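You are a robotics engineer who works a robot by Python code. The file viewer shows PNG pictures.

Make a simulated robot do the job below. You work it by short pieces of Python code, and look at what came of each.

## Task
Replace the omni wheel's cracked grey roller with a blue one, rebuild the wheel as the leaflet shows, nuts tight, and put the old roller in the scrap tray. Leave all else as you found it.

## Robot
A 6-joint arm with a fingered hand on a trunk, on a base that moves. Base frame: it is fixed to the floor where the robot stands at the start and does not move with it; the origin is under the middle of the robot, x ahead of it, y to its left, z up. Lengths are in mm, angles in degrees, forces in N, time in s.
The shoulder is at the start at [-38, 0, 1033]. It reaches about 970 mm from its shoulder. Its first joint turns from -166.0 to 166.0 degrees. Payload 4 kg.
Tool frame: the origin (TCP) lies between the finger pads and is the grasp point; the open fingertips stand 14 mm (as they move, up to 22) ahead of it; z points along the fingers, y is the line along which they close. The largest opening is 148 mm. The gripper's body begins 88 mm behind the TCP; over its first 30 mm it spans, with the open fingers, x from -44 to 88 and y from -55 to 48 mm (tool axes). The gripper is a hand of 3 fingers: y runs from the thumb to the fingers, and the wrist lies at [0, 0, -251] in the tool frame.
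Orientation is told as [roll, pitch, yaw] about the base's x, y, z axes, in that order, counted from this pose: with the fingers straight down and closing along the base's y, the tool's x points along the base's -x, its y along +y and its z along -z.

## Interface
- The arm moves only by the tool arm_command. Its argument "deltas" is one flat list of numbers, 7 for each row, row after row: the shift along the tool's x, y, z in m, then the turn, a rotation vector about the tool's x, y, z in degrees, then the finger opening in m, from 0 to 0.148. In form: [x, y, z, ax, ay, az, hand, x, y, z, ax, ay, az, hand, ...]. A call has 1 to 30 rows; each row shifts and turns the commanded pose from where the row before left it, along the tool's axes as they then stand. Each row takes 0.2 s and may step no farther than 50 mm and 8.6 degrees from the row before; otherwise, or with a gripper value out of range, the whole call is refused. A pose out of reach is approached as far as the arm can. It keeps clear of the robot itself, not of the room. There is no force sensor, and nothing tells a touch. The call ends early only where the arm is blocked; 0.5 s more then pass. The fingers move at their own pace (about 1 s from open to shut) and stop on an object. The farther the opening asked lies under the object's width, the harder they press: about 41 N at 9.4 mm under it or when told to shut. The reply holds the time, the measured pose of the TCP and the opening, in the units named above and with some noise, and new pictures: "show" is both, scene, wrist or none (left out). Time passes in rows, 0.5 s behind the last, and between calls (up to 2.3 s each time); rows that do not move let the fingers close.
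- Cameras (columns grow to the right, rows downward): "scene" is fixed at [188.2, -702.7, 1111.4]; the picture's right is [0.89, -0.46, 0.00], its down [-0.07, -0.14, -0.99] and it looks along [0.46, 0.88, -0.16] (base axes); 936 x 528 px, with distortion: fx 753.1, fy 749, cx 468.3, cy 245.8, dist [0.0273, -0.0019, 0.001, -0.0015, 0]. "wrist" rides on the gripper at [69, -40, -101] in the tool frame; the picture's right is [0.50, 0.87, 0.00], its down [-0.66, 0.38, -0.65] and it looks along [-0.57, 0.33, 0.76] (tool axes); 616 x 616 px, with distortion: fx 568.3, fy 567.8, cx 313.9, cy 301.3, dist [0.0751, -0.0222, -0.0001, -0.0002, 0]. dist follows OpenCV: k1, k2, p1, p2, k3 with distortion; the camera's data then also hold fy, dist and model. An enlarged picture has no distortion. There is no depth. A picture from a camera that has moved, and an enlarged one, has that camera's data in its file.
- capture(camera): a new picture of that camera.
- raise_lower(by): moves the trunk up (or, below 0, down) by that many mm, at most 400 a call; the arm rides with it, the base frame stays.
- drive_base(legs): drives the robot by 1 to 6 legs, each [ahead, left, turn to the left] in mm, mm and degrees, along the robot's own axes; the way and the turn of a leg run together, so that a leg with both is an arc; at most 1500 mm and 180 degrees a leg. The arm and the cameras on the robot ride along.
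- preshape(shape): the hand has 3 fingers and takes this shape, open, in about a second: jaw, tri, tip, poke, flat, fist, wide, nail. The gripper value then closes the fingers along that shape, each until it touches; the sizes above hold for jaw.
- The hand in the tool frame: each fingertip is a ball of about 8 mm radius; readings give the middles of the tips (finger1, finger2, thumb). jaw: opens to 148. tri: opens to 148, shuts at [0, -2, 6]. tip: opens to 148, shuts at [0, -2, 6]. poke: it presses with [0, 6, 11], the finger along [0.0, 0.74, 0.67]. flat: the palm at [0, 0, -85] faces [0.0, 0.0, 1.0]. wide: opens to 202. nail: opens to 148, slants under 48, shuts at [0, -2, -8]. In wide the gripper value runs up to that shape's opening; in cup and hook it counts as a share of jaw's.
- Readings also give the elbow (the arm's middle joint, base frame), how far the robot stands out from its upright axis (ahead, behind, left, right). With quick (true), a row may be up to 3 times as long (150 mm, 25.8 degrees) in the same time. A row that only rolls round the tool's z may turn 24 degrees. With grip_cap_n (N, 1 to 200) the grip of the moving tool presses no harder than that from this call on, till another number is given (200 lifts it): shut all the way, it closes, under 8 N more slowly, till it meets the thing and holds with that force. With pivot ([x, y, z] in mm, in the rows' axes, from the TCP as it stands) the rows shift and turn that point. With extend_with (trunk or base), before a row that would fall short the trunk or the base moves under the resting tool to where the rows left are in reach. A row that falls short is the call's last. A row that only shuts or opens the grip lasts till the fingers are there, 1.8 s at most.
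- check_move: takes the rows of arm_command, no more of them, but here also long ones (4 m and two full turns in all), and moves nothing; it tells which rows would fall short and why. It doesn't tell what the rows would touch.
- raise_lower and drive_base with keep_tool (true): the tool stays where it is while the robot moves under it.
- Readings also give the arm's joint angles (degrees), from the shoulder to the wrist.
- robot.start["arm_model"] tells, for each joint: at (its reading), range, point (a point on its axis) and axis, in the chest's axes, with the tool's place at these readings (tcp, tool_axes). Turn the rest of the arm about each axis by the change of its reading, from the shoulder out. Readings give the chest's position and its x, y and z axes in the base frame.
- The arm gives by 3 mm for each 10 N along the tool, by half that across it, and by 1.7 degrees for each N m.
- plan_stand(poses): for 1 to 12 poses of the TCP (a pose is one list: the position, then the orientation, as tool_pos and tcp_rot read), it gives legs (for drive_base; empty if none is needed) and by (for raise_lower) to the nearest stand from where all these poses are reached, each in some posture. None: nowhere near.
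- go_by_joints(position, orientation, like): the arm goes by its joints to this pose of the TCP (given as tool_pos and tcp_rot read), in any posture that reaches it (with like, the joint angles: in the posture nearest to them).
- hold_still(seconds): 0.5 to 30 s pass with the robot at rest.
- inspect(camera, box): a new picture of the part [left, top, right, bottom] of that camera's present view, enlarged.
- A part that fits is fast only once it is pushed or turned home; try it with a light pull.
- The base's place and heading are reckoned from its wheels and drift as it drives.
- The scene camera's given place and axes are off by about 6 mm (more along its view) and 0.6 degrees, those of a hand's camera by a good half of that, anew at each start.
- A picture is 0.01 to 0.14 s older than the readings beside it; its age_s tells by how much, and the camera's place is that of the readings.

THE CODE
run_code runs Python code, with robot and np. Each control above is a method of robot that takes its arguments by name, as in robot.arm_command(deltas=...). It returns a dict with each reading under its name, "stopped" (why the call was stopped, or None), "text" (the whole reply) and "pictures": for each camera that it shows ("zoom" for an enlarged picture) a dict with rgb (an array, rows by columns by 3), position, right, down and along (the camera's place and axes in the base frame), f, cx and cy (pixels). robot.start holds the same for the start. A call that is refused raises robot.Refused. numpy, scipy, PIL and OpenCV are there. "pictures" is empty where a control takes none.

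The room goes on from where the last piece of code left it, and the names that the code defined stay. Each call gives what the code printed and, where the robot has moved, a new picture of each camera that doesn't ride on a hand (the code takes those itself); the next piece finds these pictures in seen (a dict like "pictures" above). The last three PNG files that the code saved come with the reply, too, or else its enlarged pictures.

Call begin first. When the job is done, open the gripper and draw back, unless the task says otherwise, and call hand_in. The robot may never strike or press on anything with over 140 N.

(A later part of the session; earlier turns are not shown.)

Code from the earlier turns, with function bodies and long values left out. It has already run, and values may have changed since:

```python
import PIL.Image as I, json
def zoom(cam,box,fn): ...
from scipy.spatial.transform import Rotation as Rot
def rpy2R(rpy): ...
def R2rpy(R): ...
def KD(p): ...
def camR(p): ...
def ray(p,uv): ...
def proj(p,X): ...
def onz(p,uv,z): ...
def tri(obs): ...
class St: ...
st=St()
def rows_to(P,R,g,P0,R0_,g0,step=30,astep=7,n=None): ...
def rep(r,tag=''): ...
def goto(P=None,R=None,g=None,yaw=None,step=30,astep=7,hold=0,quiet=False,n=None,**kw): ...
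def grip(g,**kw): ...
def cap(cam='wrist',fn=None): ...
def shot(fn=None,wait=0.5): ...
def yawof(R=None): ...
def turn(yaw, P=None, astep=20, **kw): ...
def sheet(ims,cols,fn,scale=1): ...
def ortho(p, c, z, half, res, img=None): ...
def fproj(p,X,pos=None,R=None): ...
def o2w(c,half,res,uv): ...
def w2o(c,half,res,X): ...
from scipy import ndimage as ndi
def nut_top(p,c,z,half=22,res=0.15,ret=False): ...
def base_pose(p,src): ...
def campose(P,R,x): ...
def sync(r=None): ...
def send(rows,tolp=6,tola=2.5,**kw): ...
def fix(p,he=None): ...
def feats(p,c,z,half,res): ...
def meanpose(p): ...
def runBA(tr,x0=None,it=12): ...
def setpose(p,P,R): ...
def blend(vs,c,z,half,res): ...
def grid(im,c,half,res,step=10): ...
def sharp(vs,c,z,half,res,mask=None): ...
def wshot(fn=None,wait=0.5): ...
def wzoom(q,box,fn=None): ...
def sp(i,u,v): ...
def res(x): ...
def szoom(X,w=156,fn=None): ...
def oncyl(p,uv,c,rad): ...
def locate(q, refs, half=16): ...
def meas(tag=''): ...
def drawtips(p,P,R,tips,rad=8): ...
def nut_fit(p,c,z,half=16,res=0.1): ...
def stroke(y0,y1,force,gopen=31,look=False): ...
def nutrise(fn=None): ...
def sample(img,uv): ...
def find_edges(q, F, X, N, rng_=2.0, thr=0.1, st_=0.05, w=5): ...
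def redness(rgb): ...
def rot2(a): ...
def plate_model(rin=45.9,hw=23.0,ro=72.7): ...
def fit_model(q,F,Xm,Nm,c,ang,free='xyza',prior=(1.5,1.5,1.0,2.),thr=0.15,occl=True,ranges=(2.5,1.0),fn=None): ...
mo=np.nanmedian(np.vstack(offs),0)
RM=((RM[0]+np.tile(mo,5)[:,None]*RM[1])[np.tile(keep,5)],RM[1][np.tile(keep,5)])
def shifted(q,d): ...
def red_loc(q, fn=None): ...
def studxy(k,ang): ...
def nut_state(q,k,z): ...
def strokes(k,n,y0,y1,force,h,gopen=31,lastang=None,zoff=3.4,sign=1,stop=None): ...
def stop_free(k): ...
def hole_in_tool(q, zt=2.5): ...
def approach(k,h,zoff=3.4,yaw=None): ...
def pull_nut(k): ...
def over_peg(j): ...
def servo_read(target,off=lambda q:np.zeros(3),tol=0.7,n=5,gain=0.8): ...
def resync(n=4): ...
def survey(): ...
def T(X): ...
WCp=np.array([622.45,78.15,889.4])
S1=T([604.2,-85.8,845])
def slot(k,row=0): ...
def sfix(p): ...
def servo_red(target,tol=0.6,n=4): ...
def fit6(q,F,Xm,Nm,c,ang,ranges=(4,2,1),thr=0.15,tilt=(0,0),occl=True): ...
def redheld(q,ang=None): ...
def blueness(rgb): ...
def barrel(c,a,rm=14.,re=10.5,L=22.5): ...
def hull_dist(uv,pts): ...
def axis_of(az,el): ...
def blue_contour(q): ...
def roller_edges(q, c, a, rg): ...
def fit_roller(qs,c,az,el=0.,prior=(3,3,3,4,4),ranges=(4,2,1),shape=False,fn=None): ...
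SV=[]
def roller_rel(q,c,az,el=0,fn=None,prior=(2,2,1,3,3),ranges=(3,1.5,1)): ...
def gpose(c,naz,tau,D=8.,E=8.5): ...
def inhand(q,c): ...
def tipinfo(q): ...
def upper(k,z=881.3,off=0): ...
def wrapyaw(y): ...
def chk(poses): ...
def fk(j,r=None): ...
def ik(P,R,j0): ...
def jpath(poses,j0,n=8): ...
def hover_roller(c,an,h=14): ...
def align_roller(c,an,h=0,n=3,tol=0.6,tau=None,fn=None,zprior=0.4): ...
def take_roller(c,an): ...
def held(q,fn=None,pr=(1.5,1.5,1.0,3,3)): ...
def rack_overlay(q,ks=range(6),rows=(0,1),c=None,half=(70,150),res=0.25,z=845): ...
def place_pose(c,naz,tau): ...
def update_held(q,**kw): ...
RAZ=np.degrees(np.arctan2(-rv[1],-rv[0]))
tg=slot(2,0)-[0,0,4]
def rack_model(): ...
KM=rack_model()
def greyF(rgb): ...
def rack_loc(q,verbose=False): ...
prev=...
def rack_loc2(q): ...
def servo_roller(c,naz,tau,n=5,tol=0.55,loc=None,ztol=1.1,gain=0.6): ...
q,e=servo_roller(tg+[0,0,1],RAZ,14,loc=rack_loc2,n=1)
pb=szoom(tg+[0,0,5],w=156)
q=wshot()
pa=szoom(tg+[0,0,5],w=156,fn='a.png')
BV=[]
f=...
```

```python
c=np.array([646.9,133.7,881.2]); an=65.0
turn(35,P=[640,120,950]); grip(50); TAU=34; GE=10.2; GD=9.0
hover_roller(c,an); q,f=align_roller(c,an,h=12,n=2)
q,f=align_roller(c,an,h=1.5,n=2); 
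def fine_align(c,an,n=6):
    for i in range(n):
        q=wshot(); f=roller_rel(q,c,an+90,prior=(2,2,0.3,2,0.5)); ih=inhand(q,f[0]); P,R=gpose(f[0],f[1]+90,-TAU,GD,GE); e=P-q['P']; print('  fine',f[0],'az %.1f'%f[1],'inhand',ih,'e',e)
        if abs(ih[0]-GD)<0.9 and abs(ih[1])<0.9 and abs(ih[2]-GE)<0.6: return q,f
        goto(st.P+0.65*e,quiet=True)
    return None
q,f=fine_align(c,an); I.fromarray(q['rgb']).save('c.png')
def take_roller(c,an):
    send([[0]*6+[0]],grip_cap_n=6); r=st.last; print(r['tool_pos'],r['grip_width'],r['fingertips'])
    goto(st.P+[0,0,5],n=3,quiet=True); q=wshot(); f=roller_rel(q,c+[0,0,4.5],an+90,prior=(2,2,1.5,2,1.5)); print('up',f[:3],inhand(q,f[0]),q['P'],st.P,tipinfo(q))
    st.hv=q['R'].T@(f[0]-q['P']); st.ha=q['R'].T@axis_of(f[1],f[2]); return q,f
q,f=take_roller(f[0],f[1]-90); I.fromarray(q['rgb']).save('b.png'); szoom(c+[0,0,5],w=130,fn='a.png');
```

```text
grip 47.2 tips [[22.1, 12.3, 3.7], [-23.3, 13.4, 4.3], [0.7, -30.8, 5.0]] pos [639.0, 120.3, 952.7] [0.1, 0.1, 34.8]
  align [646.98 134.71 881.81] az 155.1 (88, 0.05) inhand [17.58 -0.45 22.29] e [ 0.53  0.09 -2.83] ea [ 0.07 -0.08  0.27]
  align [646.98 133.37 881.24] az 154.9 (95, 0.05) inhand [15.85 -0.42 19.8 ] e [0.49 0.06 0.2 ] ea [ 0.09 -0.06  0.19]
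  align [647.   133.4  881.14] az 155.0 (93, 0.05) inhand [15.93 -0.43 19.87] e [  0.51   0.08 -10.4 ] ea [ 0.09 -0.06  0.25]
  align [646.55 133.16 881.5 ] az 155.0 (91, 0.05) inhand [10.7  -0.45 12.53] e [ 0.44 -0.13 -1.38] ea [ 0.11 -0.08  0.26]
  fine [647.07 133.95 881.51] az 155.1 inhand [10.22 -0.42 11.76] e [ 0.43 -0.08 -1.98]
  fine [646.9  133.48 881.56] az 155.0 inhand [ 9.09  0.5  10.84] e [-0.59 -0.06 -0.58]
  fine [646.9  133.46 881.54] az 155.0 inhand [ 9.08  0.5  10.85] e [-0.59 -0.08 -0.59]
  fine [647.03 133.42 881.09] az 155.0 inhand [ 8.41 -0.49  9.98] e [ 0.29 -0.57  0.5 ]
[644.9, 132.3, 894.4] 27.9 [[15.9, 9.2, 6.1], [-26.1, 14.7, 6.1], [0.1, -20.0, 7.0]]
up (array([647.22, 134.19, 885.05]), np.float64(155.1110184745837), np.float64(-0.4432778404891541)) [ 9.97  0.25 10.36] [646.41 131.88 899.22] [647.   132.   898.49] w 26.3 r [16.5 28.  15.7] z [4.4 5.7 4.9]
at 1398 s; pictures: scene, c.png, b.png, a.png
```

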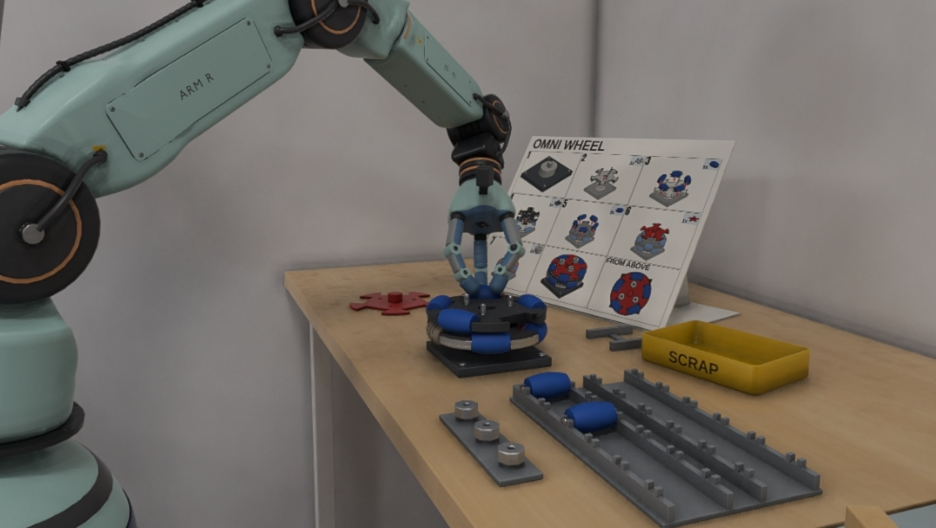

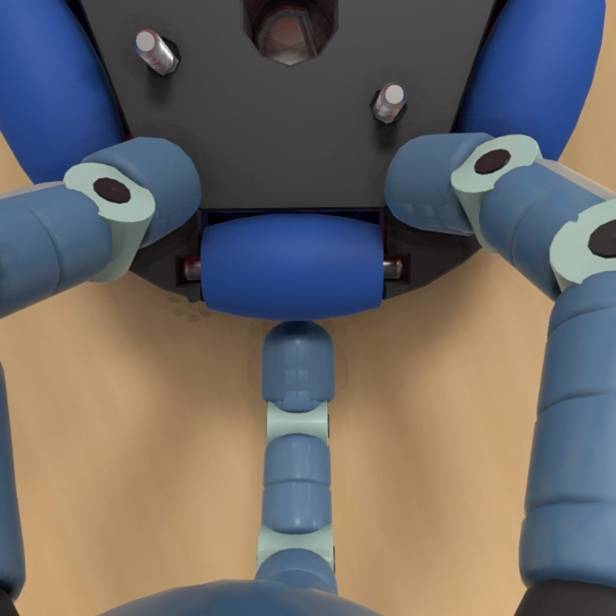

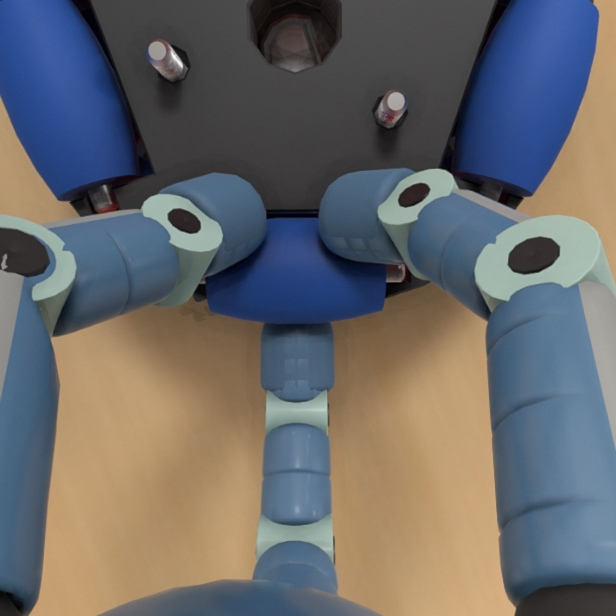

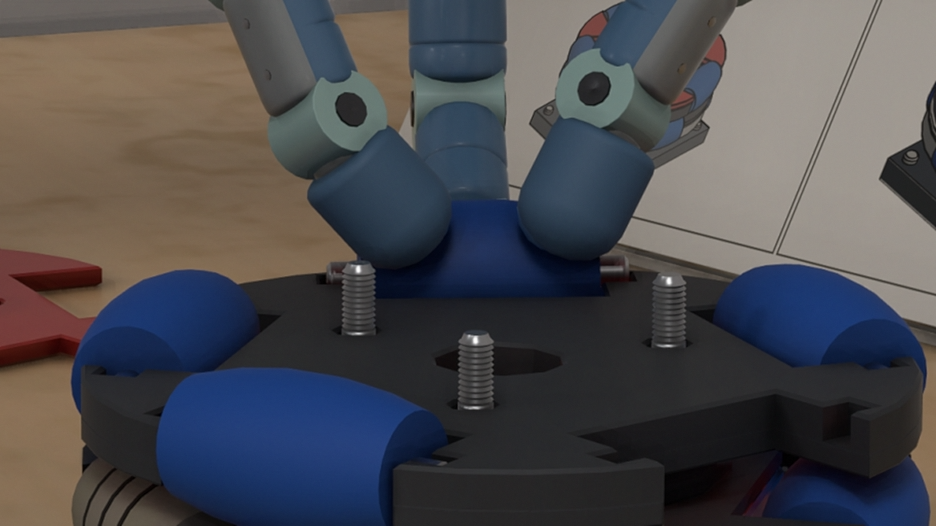

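```python
goto(st.P+[0,0,8],step=2,quiet=True); goto(st.P+[0,0,30],step=6,quiet=True)
q=wshot(); f=update_held(q); print(f,inhand(q,f[0]),tipinfo(q))
goto([630,100,950],R=rpy2R([0,0,35]),astep=5,quiet=True); st.yaw=35.
goto([610,-60,950],step=20,quiet=True); turn(-126.5,astep=12)
def rack_put(k,row=0):
    tg=slot(k,row)-[0,0,4]
    P,R=place_pose(tg+[0,0,70],RAZ,14); goto(P,R=R,step=15,astep=4,quiet=True)
    P,R=place_pose(tg+[0,0,22],RAZ,14); goto(P,step=12,quiet=True)
    q=wshot(); print(update_held(q),tipinfo(q))
    q,e=servo_roller(tg+[0,0,18],RAZ,14,loc=rack_loc2,n=6,tol=0.5)
    goto(st.P+[0,0,e[2]-9],step=2.5,quiet=True); q,e=servo_roller(tg+[0,0,9],RAZ,14,loc=rack_loc2,tol=0.7)
    pa=szoom(tg+[0,0,5],w=156)
    assert np.abs(e[:2]).max()<1.1
    goto(st.P+[0,0,e[2]-8],step=2,quiet=True); q,e=servo_roller(tg+[0,0,1],RAZ,14,loc=rack_loc2,n=1)
    pb=szoom(tg+[0,0,5],w=156); sheet([pa['rgb'],pb['rgb']],1,'a.png'); return tg
tg=rack_put(4)
```

```text
(array([647.15, 133.81, 923.95]), np.float64(155.12220233429784), np.float64(-0.8567935409520315), array([13.9 , 10.5 , 22.05]), 69, 0.05) [10.04  0.35 10.43] w 26.3 r [16.5 27.1 15.7] z [4.4 4.3 4.9]
(array([ 581.68, -263.8 ,  863.75]), np.float64(-4.960220916561707), np.float64(-1.0934959075253228), array([13.9 , 10.5 , 22.05]), 64, 0.05) w 24.9 r [16.5 27.1 15.7] z [6.1 4.8 5.2]
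  roller [ 581.87 -262.93  863.85] e [-0.01 -0.97 -4.85] ea [-0.23 -1.08 -1.58] shift in hand [-0.08  0.02  0.07] az -5.1 el -1.0
  roller [ 582.69 -263.94  859.32] e [-0.83  0.05 -0.32] ea [ 0.09 -0.33 -0.34] shift in hand [-0.37 -0.33 -0.42] az -7.8 el 1.4
  roller [ 582.59 -263.92  859.26] e [-0.73  0.03 -0.26] ea [ 0.09 -0.33 -0.34] shift in hand [-0.39 -0.33 -0.4 ] az -7.9 el 1.2
  roller [ 581.57 -263.5   858.62] e [ 0.29 -0.4   0.38] ea [ 0.1  -0.31 -0.32] shift in hand [-0.2  -0.12 -0.19] az -6.7 el 0.6
  roller [ 580.33 -262.13  850.33] e [ 1.53 -1.77 -0.33] ea [ 0.05 -0.3  -0.38] shift in hand [-0.18 -0.28 -0.35] az -6.8 el 1.1
  roller [ 583.22 -264.49  849.74] e [-1.36  0.6   0.26] ea [ 0.1  -0.3  -0.35] shift in hand [-0.25 -0.26 -0.28] az -6.9 el 1.0
  roller [ 582.98 -263.8   849.78] e [-1.12 -0.1   0.22] ea [ 0.09 -0.32 -0.37] shift in hand [-0.24 -0.29 -0.28] az -7.1 el 0.8
  roller [ 581.57 -264.43  849.59] e [0.29 0.54 0.41] ea [ 0.15 -0.29 -0.32] shift in hand [-0.17 -0.3  -0.35] az -6.9 el 1.1
  roller [ 581.94 -264.7   843.91] e [-0.07  0.81 -1.91] ea [ 0.14 -0.35 -0.34] shift in hand [-0.29 -0.22 -0.43] az -6.5 el -0.9
at 1423 s; pictures: scene, a.png
```

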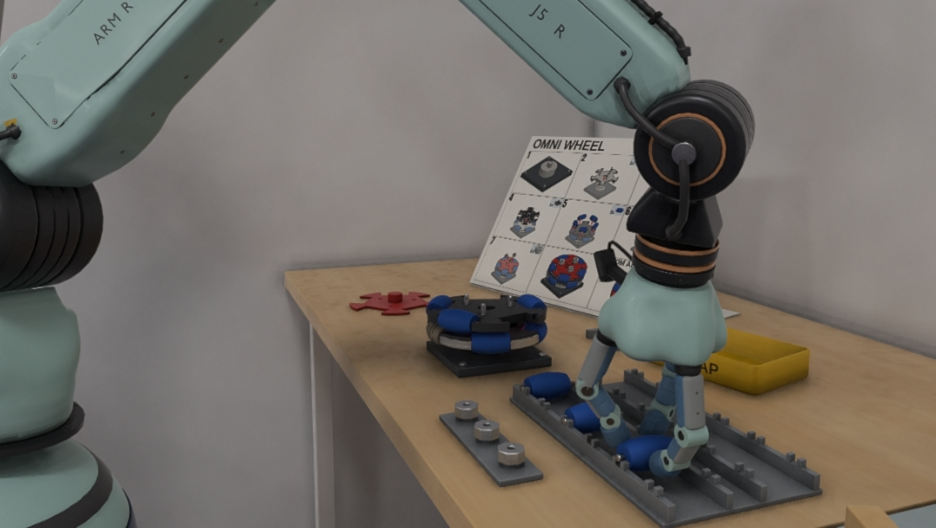

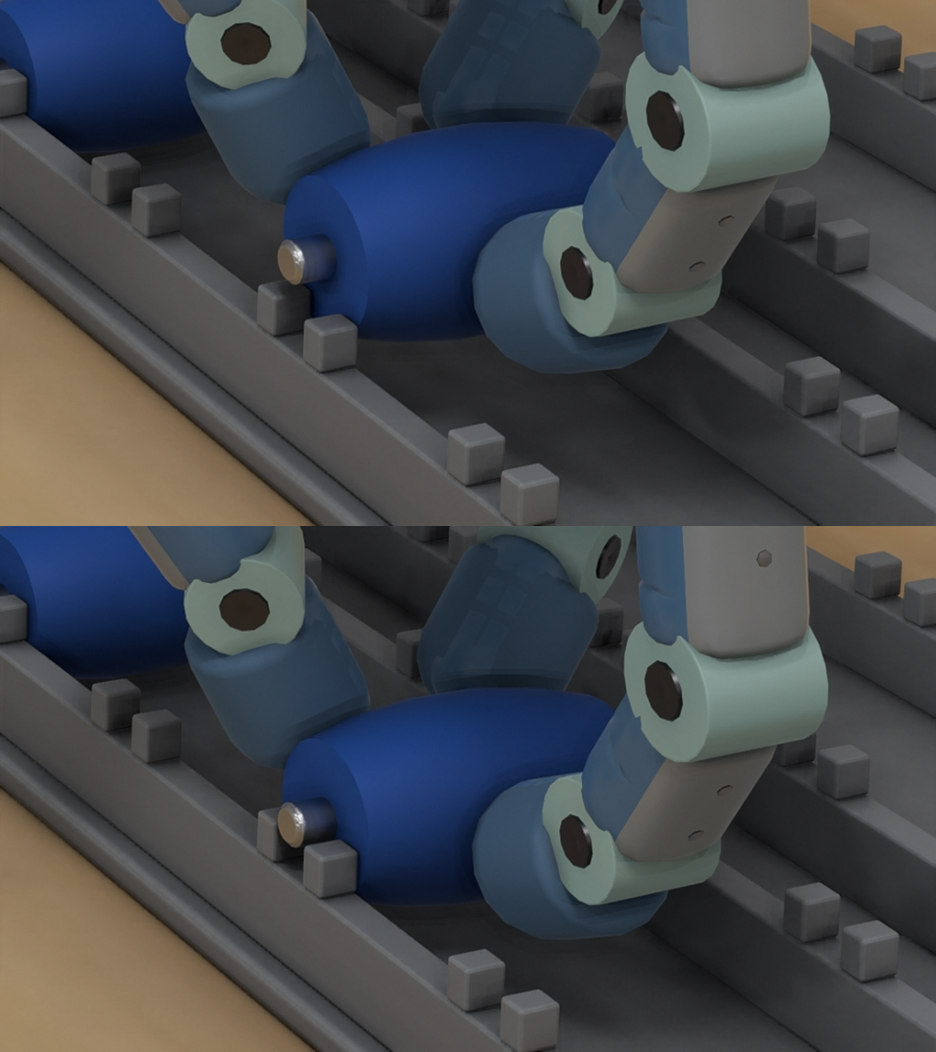

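```python
goto(st.P+[0,0.7,-1.5],n=2,quiet=True); q,e=servo_roller(tg+[0,0,1],RAZ,14,loc=rack_loc2,n=1)
if e[2]<-0.8: goto(st.P+[0,0,e[2]],n=2,quiet=True); q,e=servo_roller(tg+[0,0,1],RAZ,14,loc=rack_loc2,n=1)
pa=szoom(tg+[0,0,5],w=156)
assert e[2]>-1.6
grip(48); q=wshot(); f=roller_rel(q,tg,RAZ-90,prior=(2,2,1,3,3)); print(f); goto(st.P+[0,0,30],step=10,quiet=True)
pb=szoom(tg+[0,0,5],w=156); sheet([pa['rgb'],pb['rgb']],1,'a.png')
```

```text
roller [ 581.7  -264.15  841.12] e [0.16 0.26 0.88] ea [ 0.2  -0.38 -0.34] shift in hand [-0.75  0.07 -0.53] az -6.0 el -1.2
grip 48.2 tips [[26.7, 15.4, 6.1], [-29.1, 16.7, 6.1], [0.1, -31.4, 6.2]] pos [580.0, -258.5, 854.2] [-5.6, 12.8, -128.1]
(array([ 580.41, -266.09,  840.73]), np.float64(-6.529229466510735), np.float64(-0.17897273204310035), array([13.9 , 10.5 , 22.05]), 97, 0.05)
at 1428 s; pictures: scene, a.png
```

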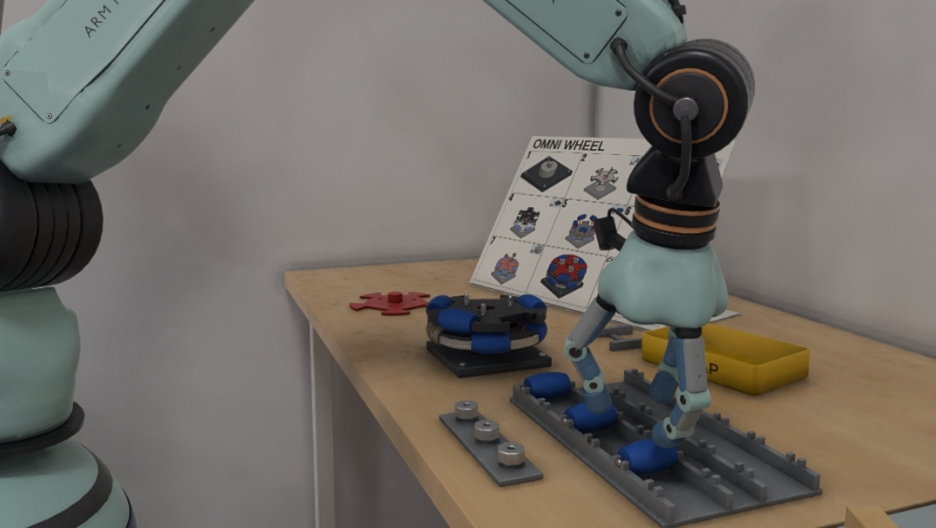

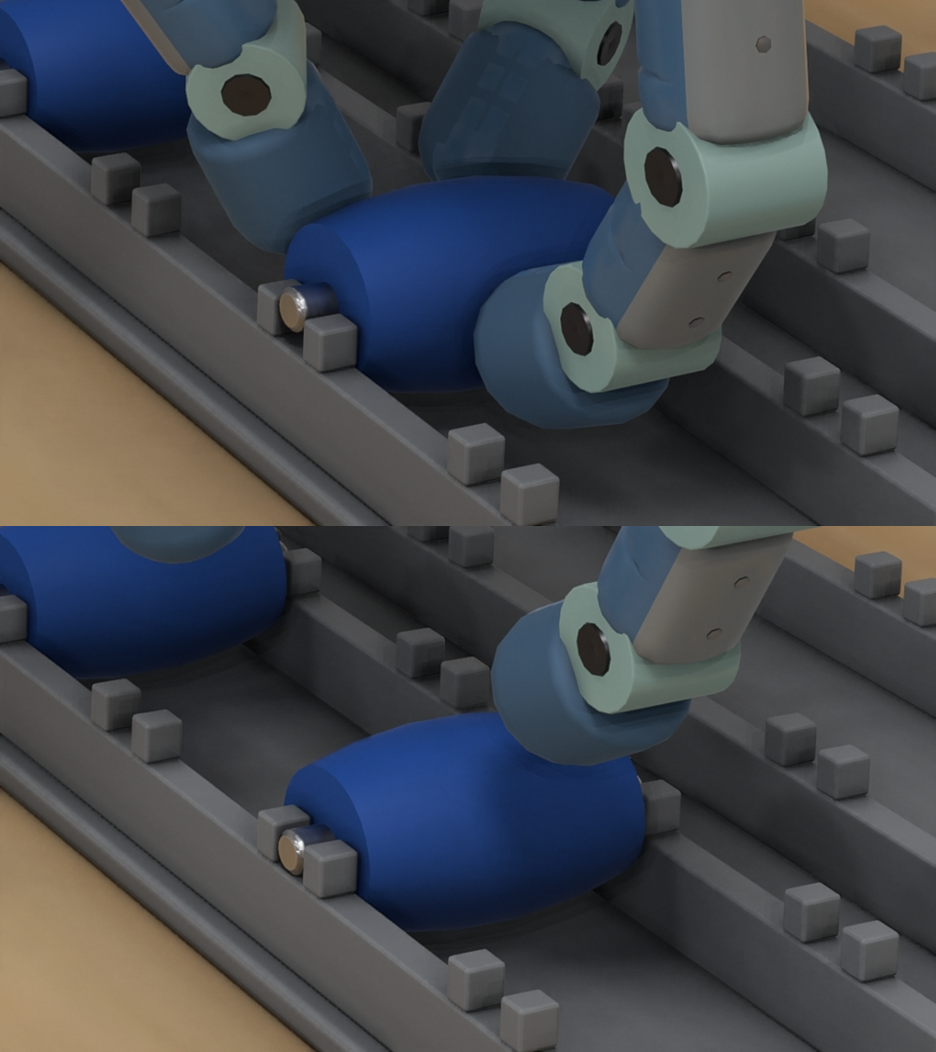

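```python
goto([585,-230,960],R=rpy2R([0,0,-126.5]),quiet=True); st.yaw=-126.5; goto([560,-20,1000],quiet=True); turn(15+30); resync(2)
r=robot.preshape(shape='wide'); print(r['grip_width'],r['fingertips'])
def rows_to(P,R,g,P0,R0_,g0,step=30,astep=7,n=None):
    dR=Rot.from_matrix(R0_.T@R).as_rotvec(degrees=True)
    if n is None: n=max(1,int(np.ceil(max(np.linalg.norm(P-P0)/step,np.linalg.norm(dR)/astep)-1e-9)))
    rows=[];Rc=R0_.copy();dp=(P-P0)/n;dr=dR/n
    for i in range(n):
        rows.append(list(Rc.T@dp/1000)+list(dr)+[max(g,0)/1000]); Rc=Rc@Rot.from_rotvec(dr,degrees=True).as_matrix()
    return rows
turn(0); ims=[]
for g in [190,175,160,148,135,120]:
    send([[0]*6+[g/1000]],grip_cap_n=200); q=wshot(wait=0.8); print(g,tipinfo(q))
    X=q['P']+q['R']@q['tips'][0]; p=szoom(X+[0,0,15],w=130); ims.append(drawtips(p,q['P'],q['R'],q['tips'])[:,200:736])
sheet(ims,3,'a.png')
```

```text
resync [ 0.42 -1.01  2.03] [ 0.4   0.13 -0.13]
172.9 [[94.5, 53.4, -10.7], [-94.8, 53.5, -11.1], [0.1, -104.4, -8.4]]
190 w 188.9 r [103.3 102.3 103.1] z [-7.6 -6.8 -7.6]
175 w 176.3 r [95.9 96.4 95.8] z [-3.  -2.8 -3.1]
160 w 155.3 r [88.4 88.2 88.4] z [2.8 1.7 2.7]
148 w 148.1 r [81.6 82.1 82.3] z [6.5 6.1 5.5]
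135 w 134.2 r [75.8 75.9 75.5] z [5.9 6.3 5.7]
120 w 116.9 r [68.1 67.8 68.7] z [6.5 5.6 5.7]
at 1454 s; pictures: scene, a.png
```

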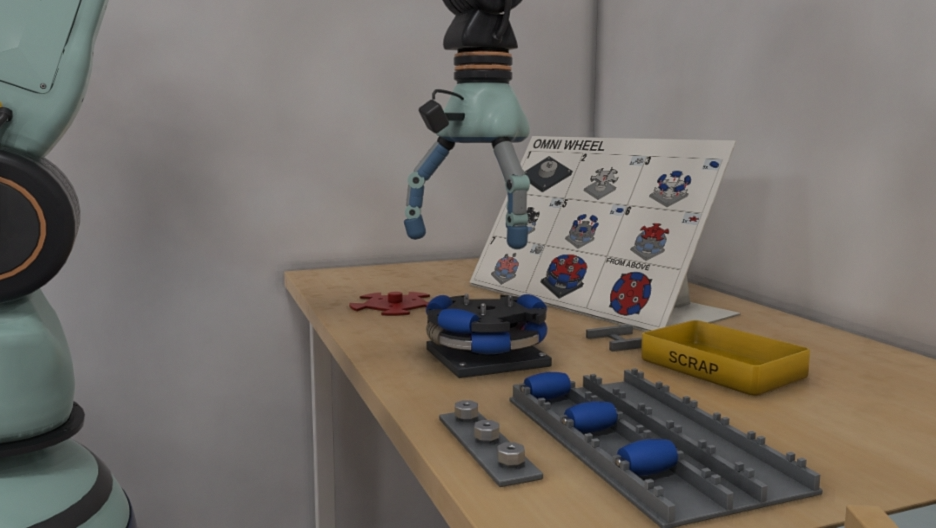

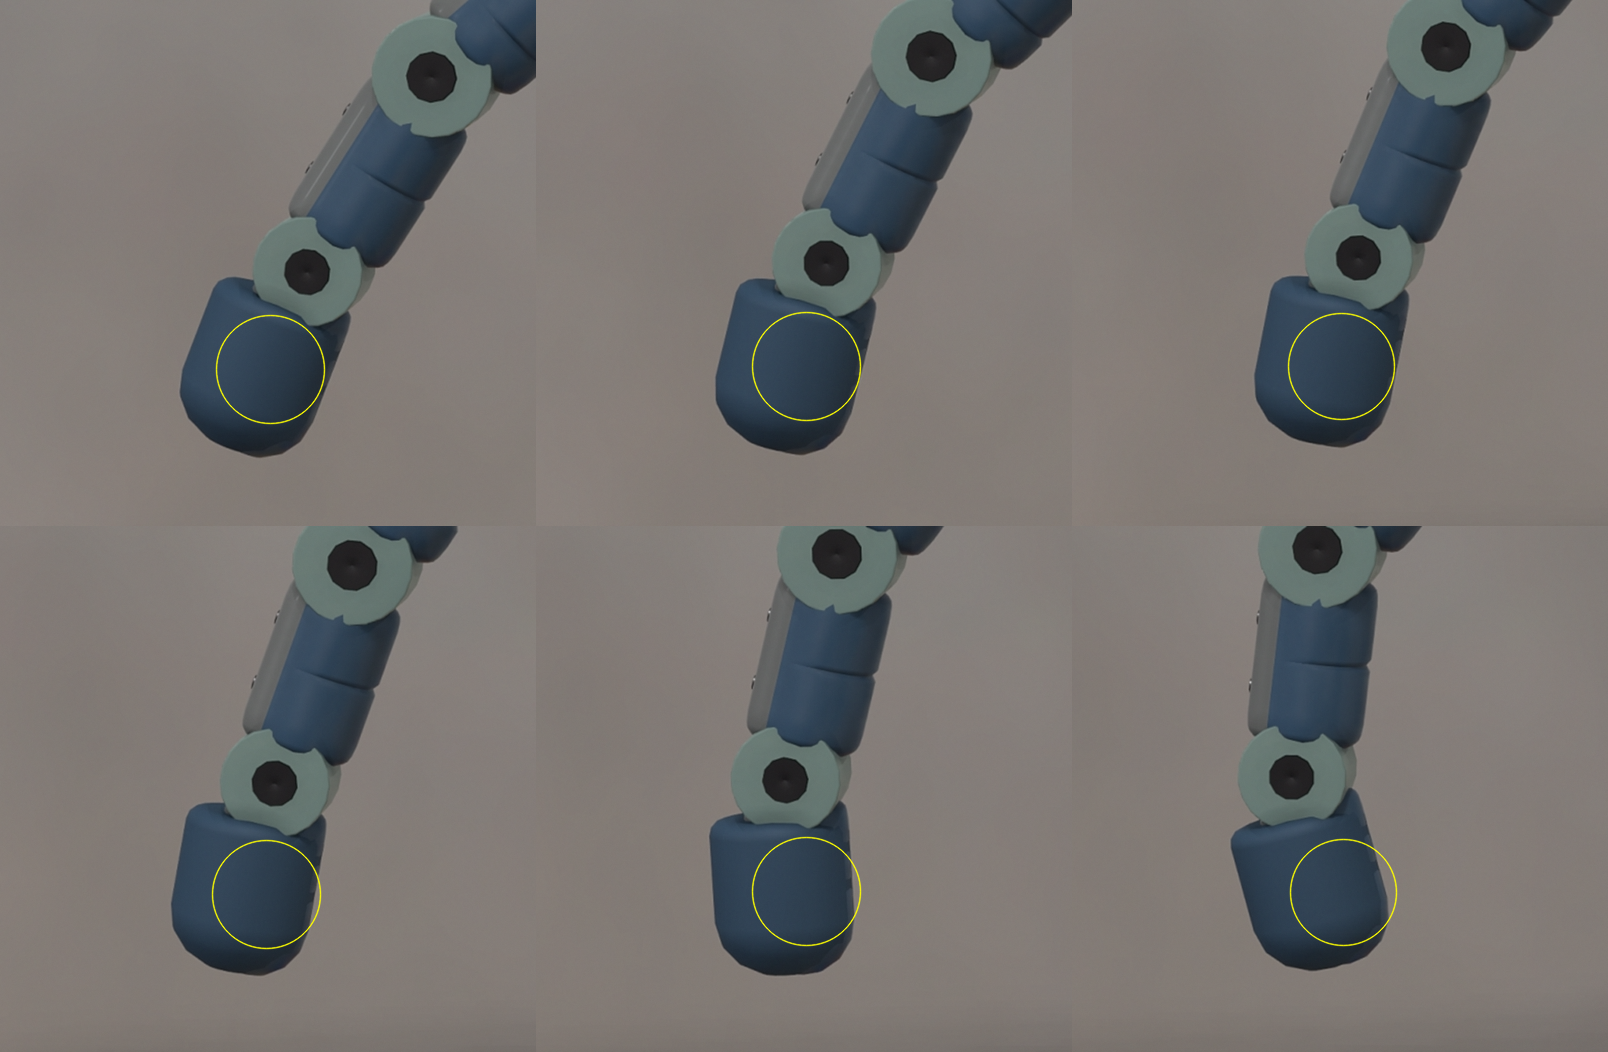

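```python
send([[0]*6+[0.176]]); goto([600,60,960],quiet=True)
def darkF(rgb):
    f=rgb.astype(np.float32); F=-(f[...,0])/150; fing=(f[...,2]>f[...,0]*1.35)&(f[...,2]>45)|((f[...,1]>f[...,0]*1.1)&(f[...,1]>70)); F[ndi.binary_dilation(fing,iterations=2)]=np.nan; return F
BMx=RM[0].copy(); BMn=RM[1].copy()
Xa,Na=plate_model(); Xa=Xa+np.tile(np.where(np.arange(38)>=27,mo,0.1),5)[:,None]*Na
sel=np.tile(np.arange(38)>=27,5)
for k in (1,4):
    i=np.arange(38); sel[38*k+i[(i<11)]]=True
    for j in (11,12,13,19,20,21): sel[38*k+j]=True
ex=[];en=[]
for k in (1,4):
    for sg in (1,-1):
        for t in (65.8,66.8,67.8): ex.append(rot2(72*k)@[t,sg*22.9,0]); en.append(rot2(72*k)@[0,-sg,0])
BM=(np.vstack([Xa[sel],ex]),np.vstack([Na[sel],en]))
BC=np.array([621.7,78.5,885.4]); BA=-6.8
BV=[]
for yaw in [0,-70,-140,-216.8]:
    a=np.radians(210+yaw); turn(yaw,P=[622+12*np.cos(a),78+12*np.sin(a),915]); q=wshot(); BV.append(q)
    print(fit_model(q,darkF(q['rgb']),*BM,BC,BA,prior=(1.5,1.5,0.5,2),thr=0.25,fn='a.png'))
```

```text
(array([622.01,  78.36, 884.86]), np.float64(-6.993583971061962), 43, 0.032806418727215986)
(array([621.71,  79.14, 884.11]), np.float64(-6.9322195511623), 42, 0.0378146324293705)
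(array([621.88,  78.9 , 884.35]), np.float64(-6.788427906848158), 35, 0.033833554193473454)
(array([621.7 ,  78.91, 884.29]), np.float64(-6.886642818792882), 41, 0.03509240399967499)
at 1464 s; pictures: scene, a.png
```

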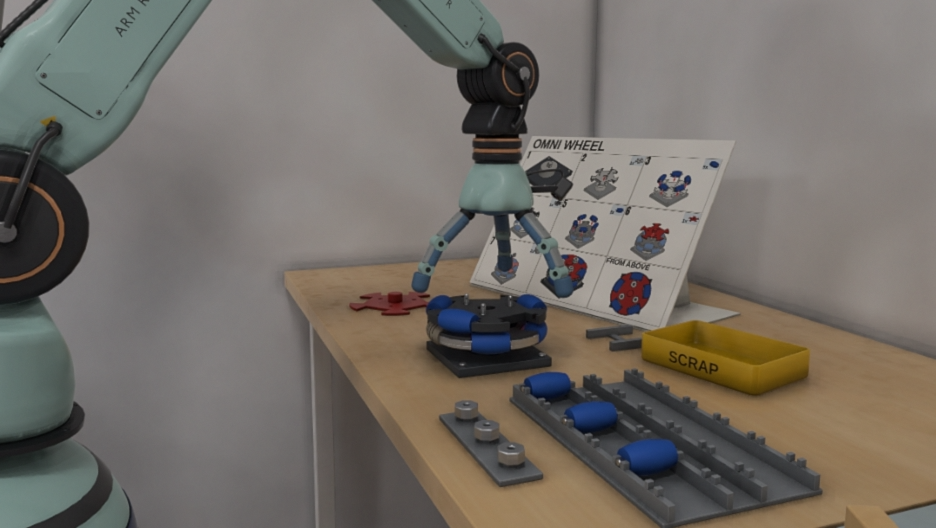

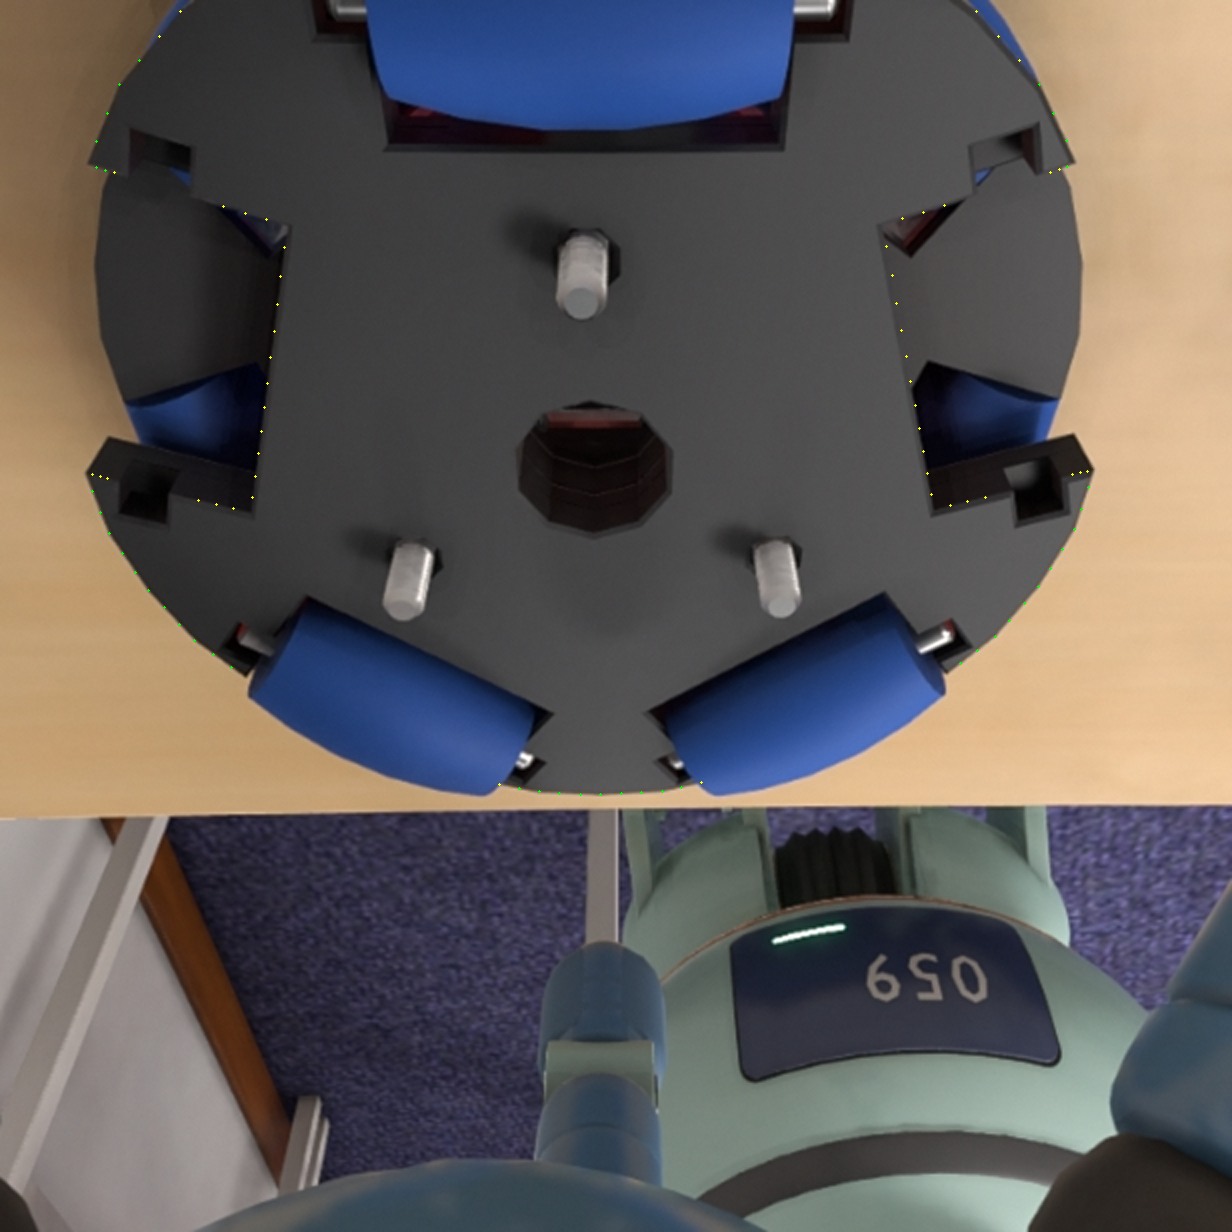

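```python
BC=np.array([621.8,78.8,884.4]); BA=-6.9
def black_fit(q,c=None,a=None,fn=None,prior=(1.5,1.5,0.6,1.5),ranges=(2.5,1.0)):
    return fit_model(q,darkF(q['rgb']),*BM,BC if c is None else c,BA if a is None else a,prior=prior,thr=0.25,fn=fn,ranges=ranges)
def servo_black(rel,n=4,tol=0.6,c=None,a=None):
    for i in range(n):
        q=wshot(); f=black_fit(q,c,a); e=f[0]+rot2(f[1])@np.array(rel,float)-q['P']; print('  plate',f[0],'%.1f'%f[1],f[2:],'e',e,'yaw',R2rpy(q['R']))
        if np.abs(e).max()<tol or i==n-1: break
        goto(st.P+np.where(np.abs(e)>2.5,0.9,0.65)*e,step=5,quiet=True)
    return q,f
goto(BC+rot2(BA)@[7.5,0,22],quiet=True); q,f=servo_black([7.5,0,20],n=2)
q,f=servo_black([7.5,0,1.2],n=5)
I.fromarray(q['rgb']).save('b.png'); szoom(BC-[0,0,5],w=230,fn='a.png'); print(tipinfo(q))
```

```text
plate [622.    78.47 884.84] -6.9 (43, 0.03387609787057141) e [ 0.67 -0.04 -2.45] yaw [  0.16   0.09 143.3 ]
  plate [621.36  79.41 884.45] -7.0 (41, 0.045564698661431785) e [ 0.25  1.22 -0.84] yaw [  0.23   0.09 143.32]
  plate [621.36  79.41 884.43] -7.0 (41, 0.03609011602210062) e [  0.25   1.22 -19.66] yaw [  0.23   0.09 143.32]
  plate [621.5   79.   883.95] -6.9 (32, 0.03510852376250978) e [ 0.25 -0.38 -1.68] yaw [  0.18   0.02 143.28]
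  plate [621.25  78.2  883.46] -6.9 (32, 0.03286240320448118) e [ 0.24 -0.39 -0.7 ] yaw [  0.14   0.02 143.31]
  plate [620.87  79.39 884.46] -6.9 (32, 0.044213961029686284) e [-0.62  0.05 -0.69] yaw [  0.15   0.03 143.3 ]
  plate [621.93  78.41 883.73] -6.9 (32, 0.03284330700140212) e [ 0.27 -0.47  0.29] yaw [  0.17   0.05 143.33]
w 176.6 r [95.  96.1 97. ] z [-2.8 -3.  -3.7]
at 1472 s; pictures: scene, b.png, a.png
```

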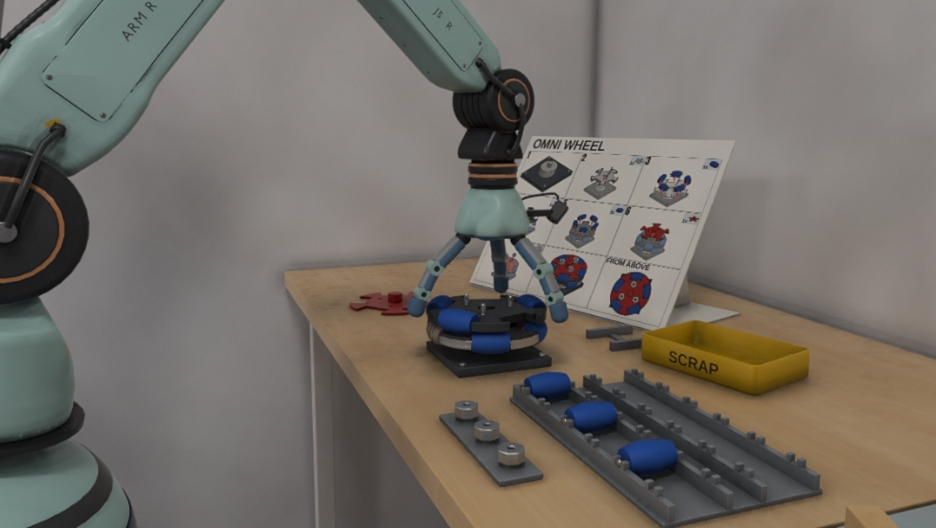

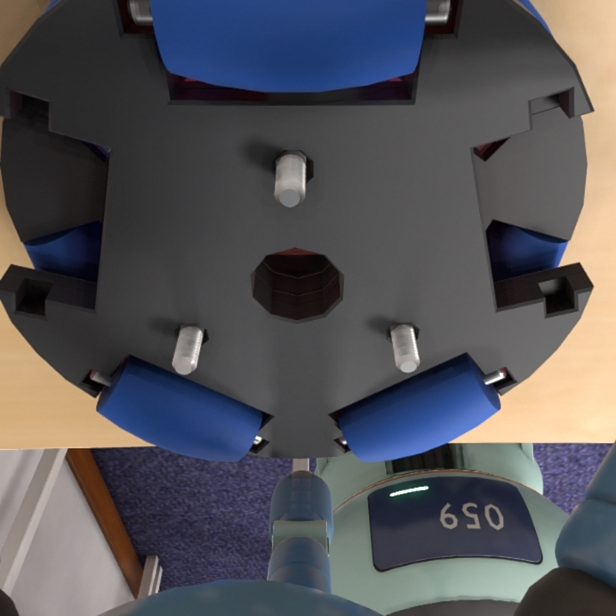

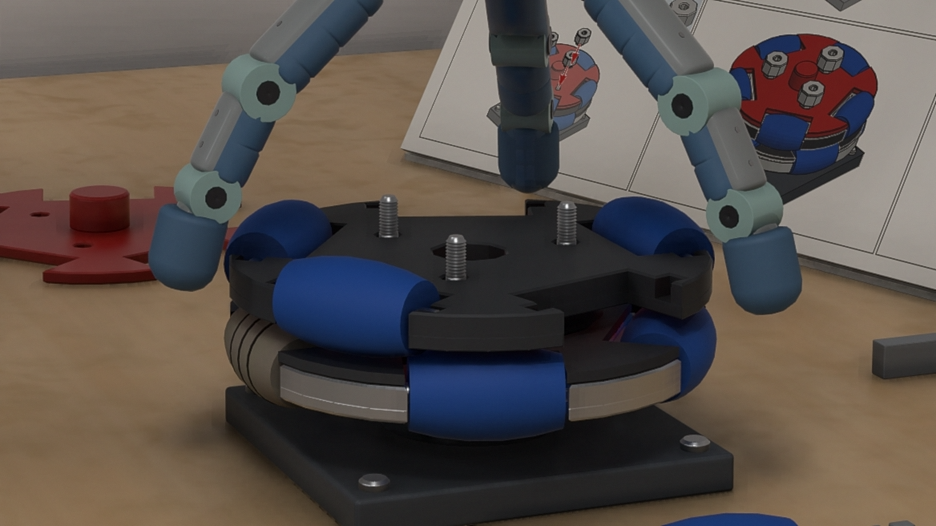

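```python
ims=[];wi=[]
for g in [163,0]:
    send([[0]*6+[g/1000]],grip_cap_n=10); q=wshot(wait=1); f=black_fit(q); print(g,tipinfo(q),'P',q['P'],st.P,'plate',f,'rel',rot2(f[1]).T@(q['P']-f[0]))
    ims.append(szoom(BC-[0,0,8],w=190)['rgb']); wi.append(q['rgb'])
sheet(ims,1,'a.png'); sheet(wi,2,'b.png')
```

```text
163 w 163.0 r [88.8 89.2 89.5] z [2.  1.7 2. ] P [629.11  77.98 884.65] [629.76  78.2  885.12] plate (array([623.79,  78.43, 883.74]), np.float64(-6.844646680554433), 31, 0.02251033799495781) rel [5.33 0.18 0.91]
0 w 114.9 r [52.2 78.2 58.4] z [7.8 6.7 7.7] P [624.72  78.18 885.44] [629.76  78.2  885.12] plate (array([623.14,  79.28, 884.35]), np.float64(-6.508325507661033), 25, 0.017974954534453604) rel [ 1.69 -0.91  1.08]
at 1478 s; pictures: scene, a.png, b.png
```

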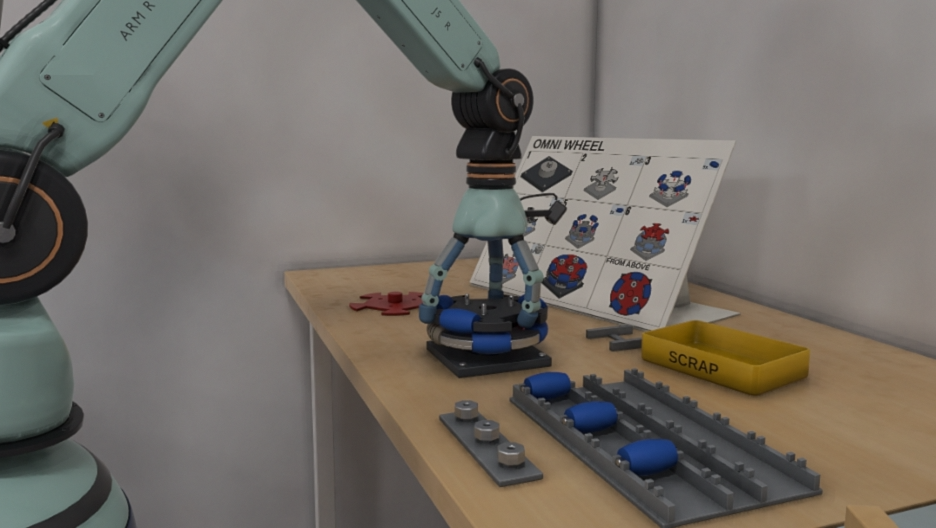

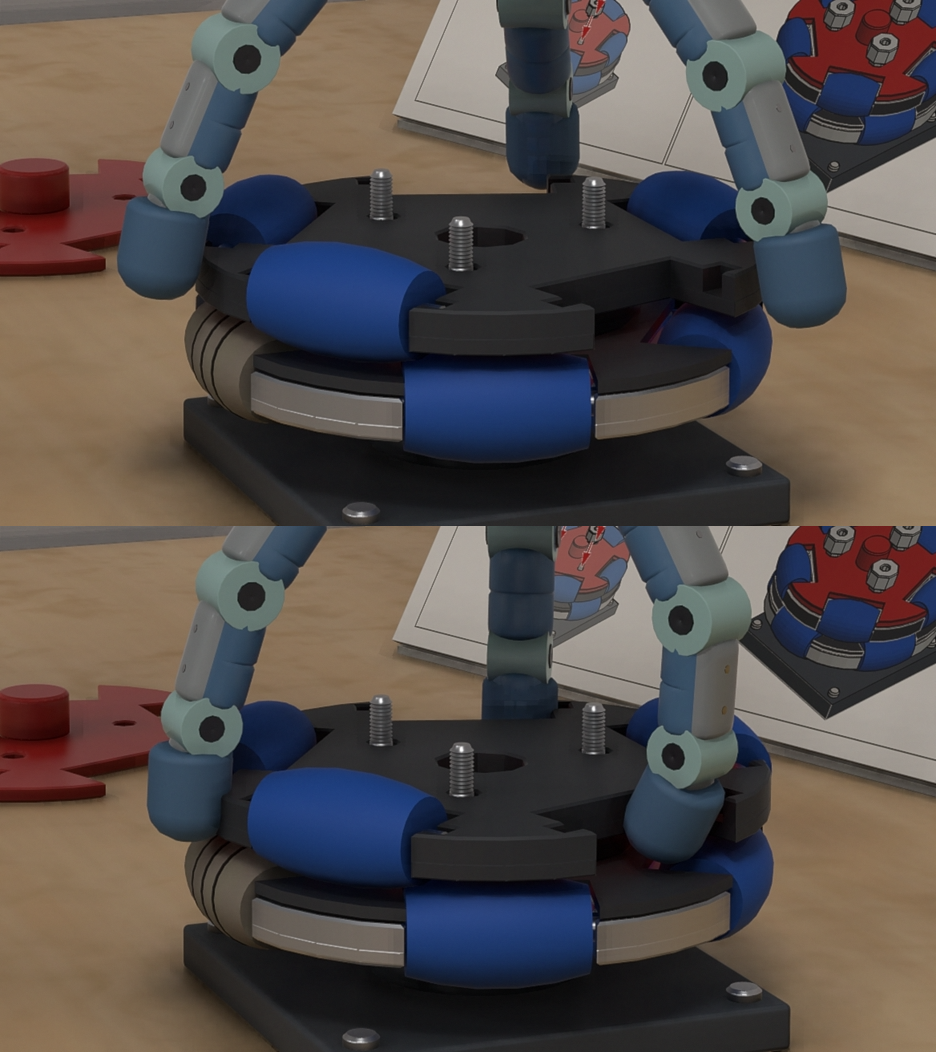

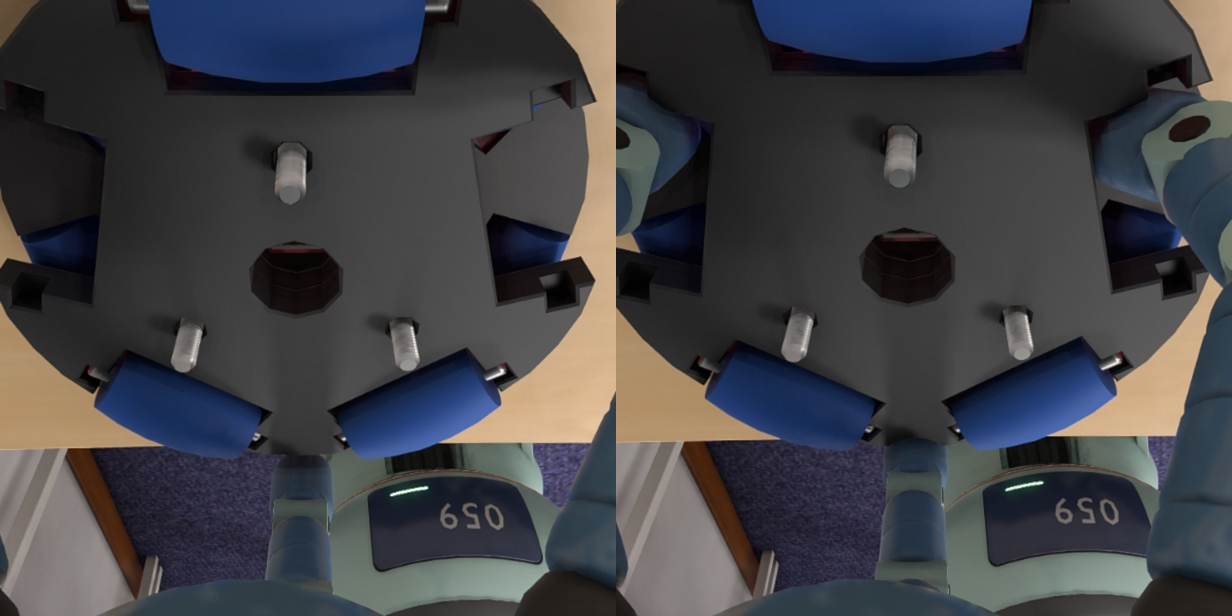

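```python
u=rot2(BA)[:,0]; rows=[]
for d,g in [(-3,0),(-3,0),(-4,108),(-5,114),(-6,120),(-5,120)]:
    rows.append(list(st.R.T@(u*d)/1000)+[0,0,0,g/1000])
r=send(rows); q=wshot(); f=black_fit(q,c=[623,79,884.4],fn='c.png'); print(tipinfo(q),q['P'],st.P,f,'rel',rot2(f[1]).T@(q['P']-f[0]))
szoom(BC-[0,0,8],w=190,fn='a.png');
```

```text
w 119.6 r [67.7 67.8 67.7] z [6.  6.2 6.5] [603.51  81.32 883.64] [603.95  81.33 885.12] (array([622.84,  79.08, 883.57]), np.float64(-6.9001799632466865), 19, 0.03763174854565246) rel [-19.46  -0.1    0.07]
at 1482 s; pictures: scene, c.png, a.png
```

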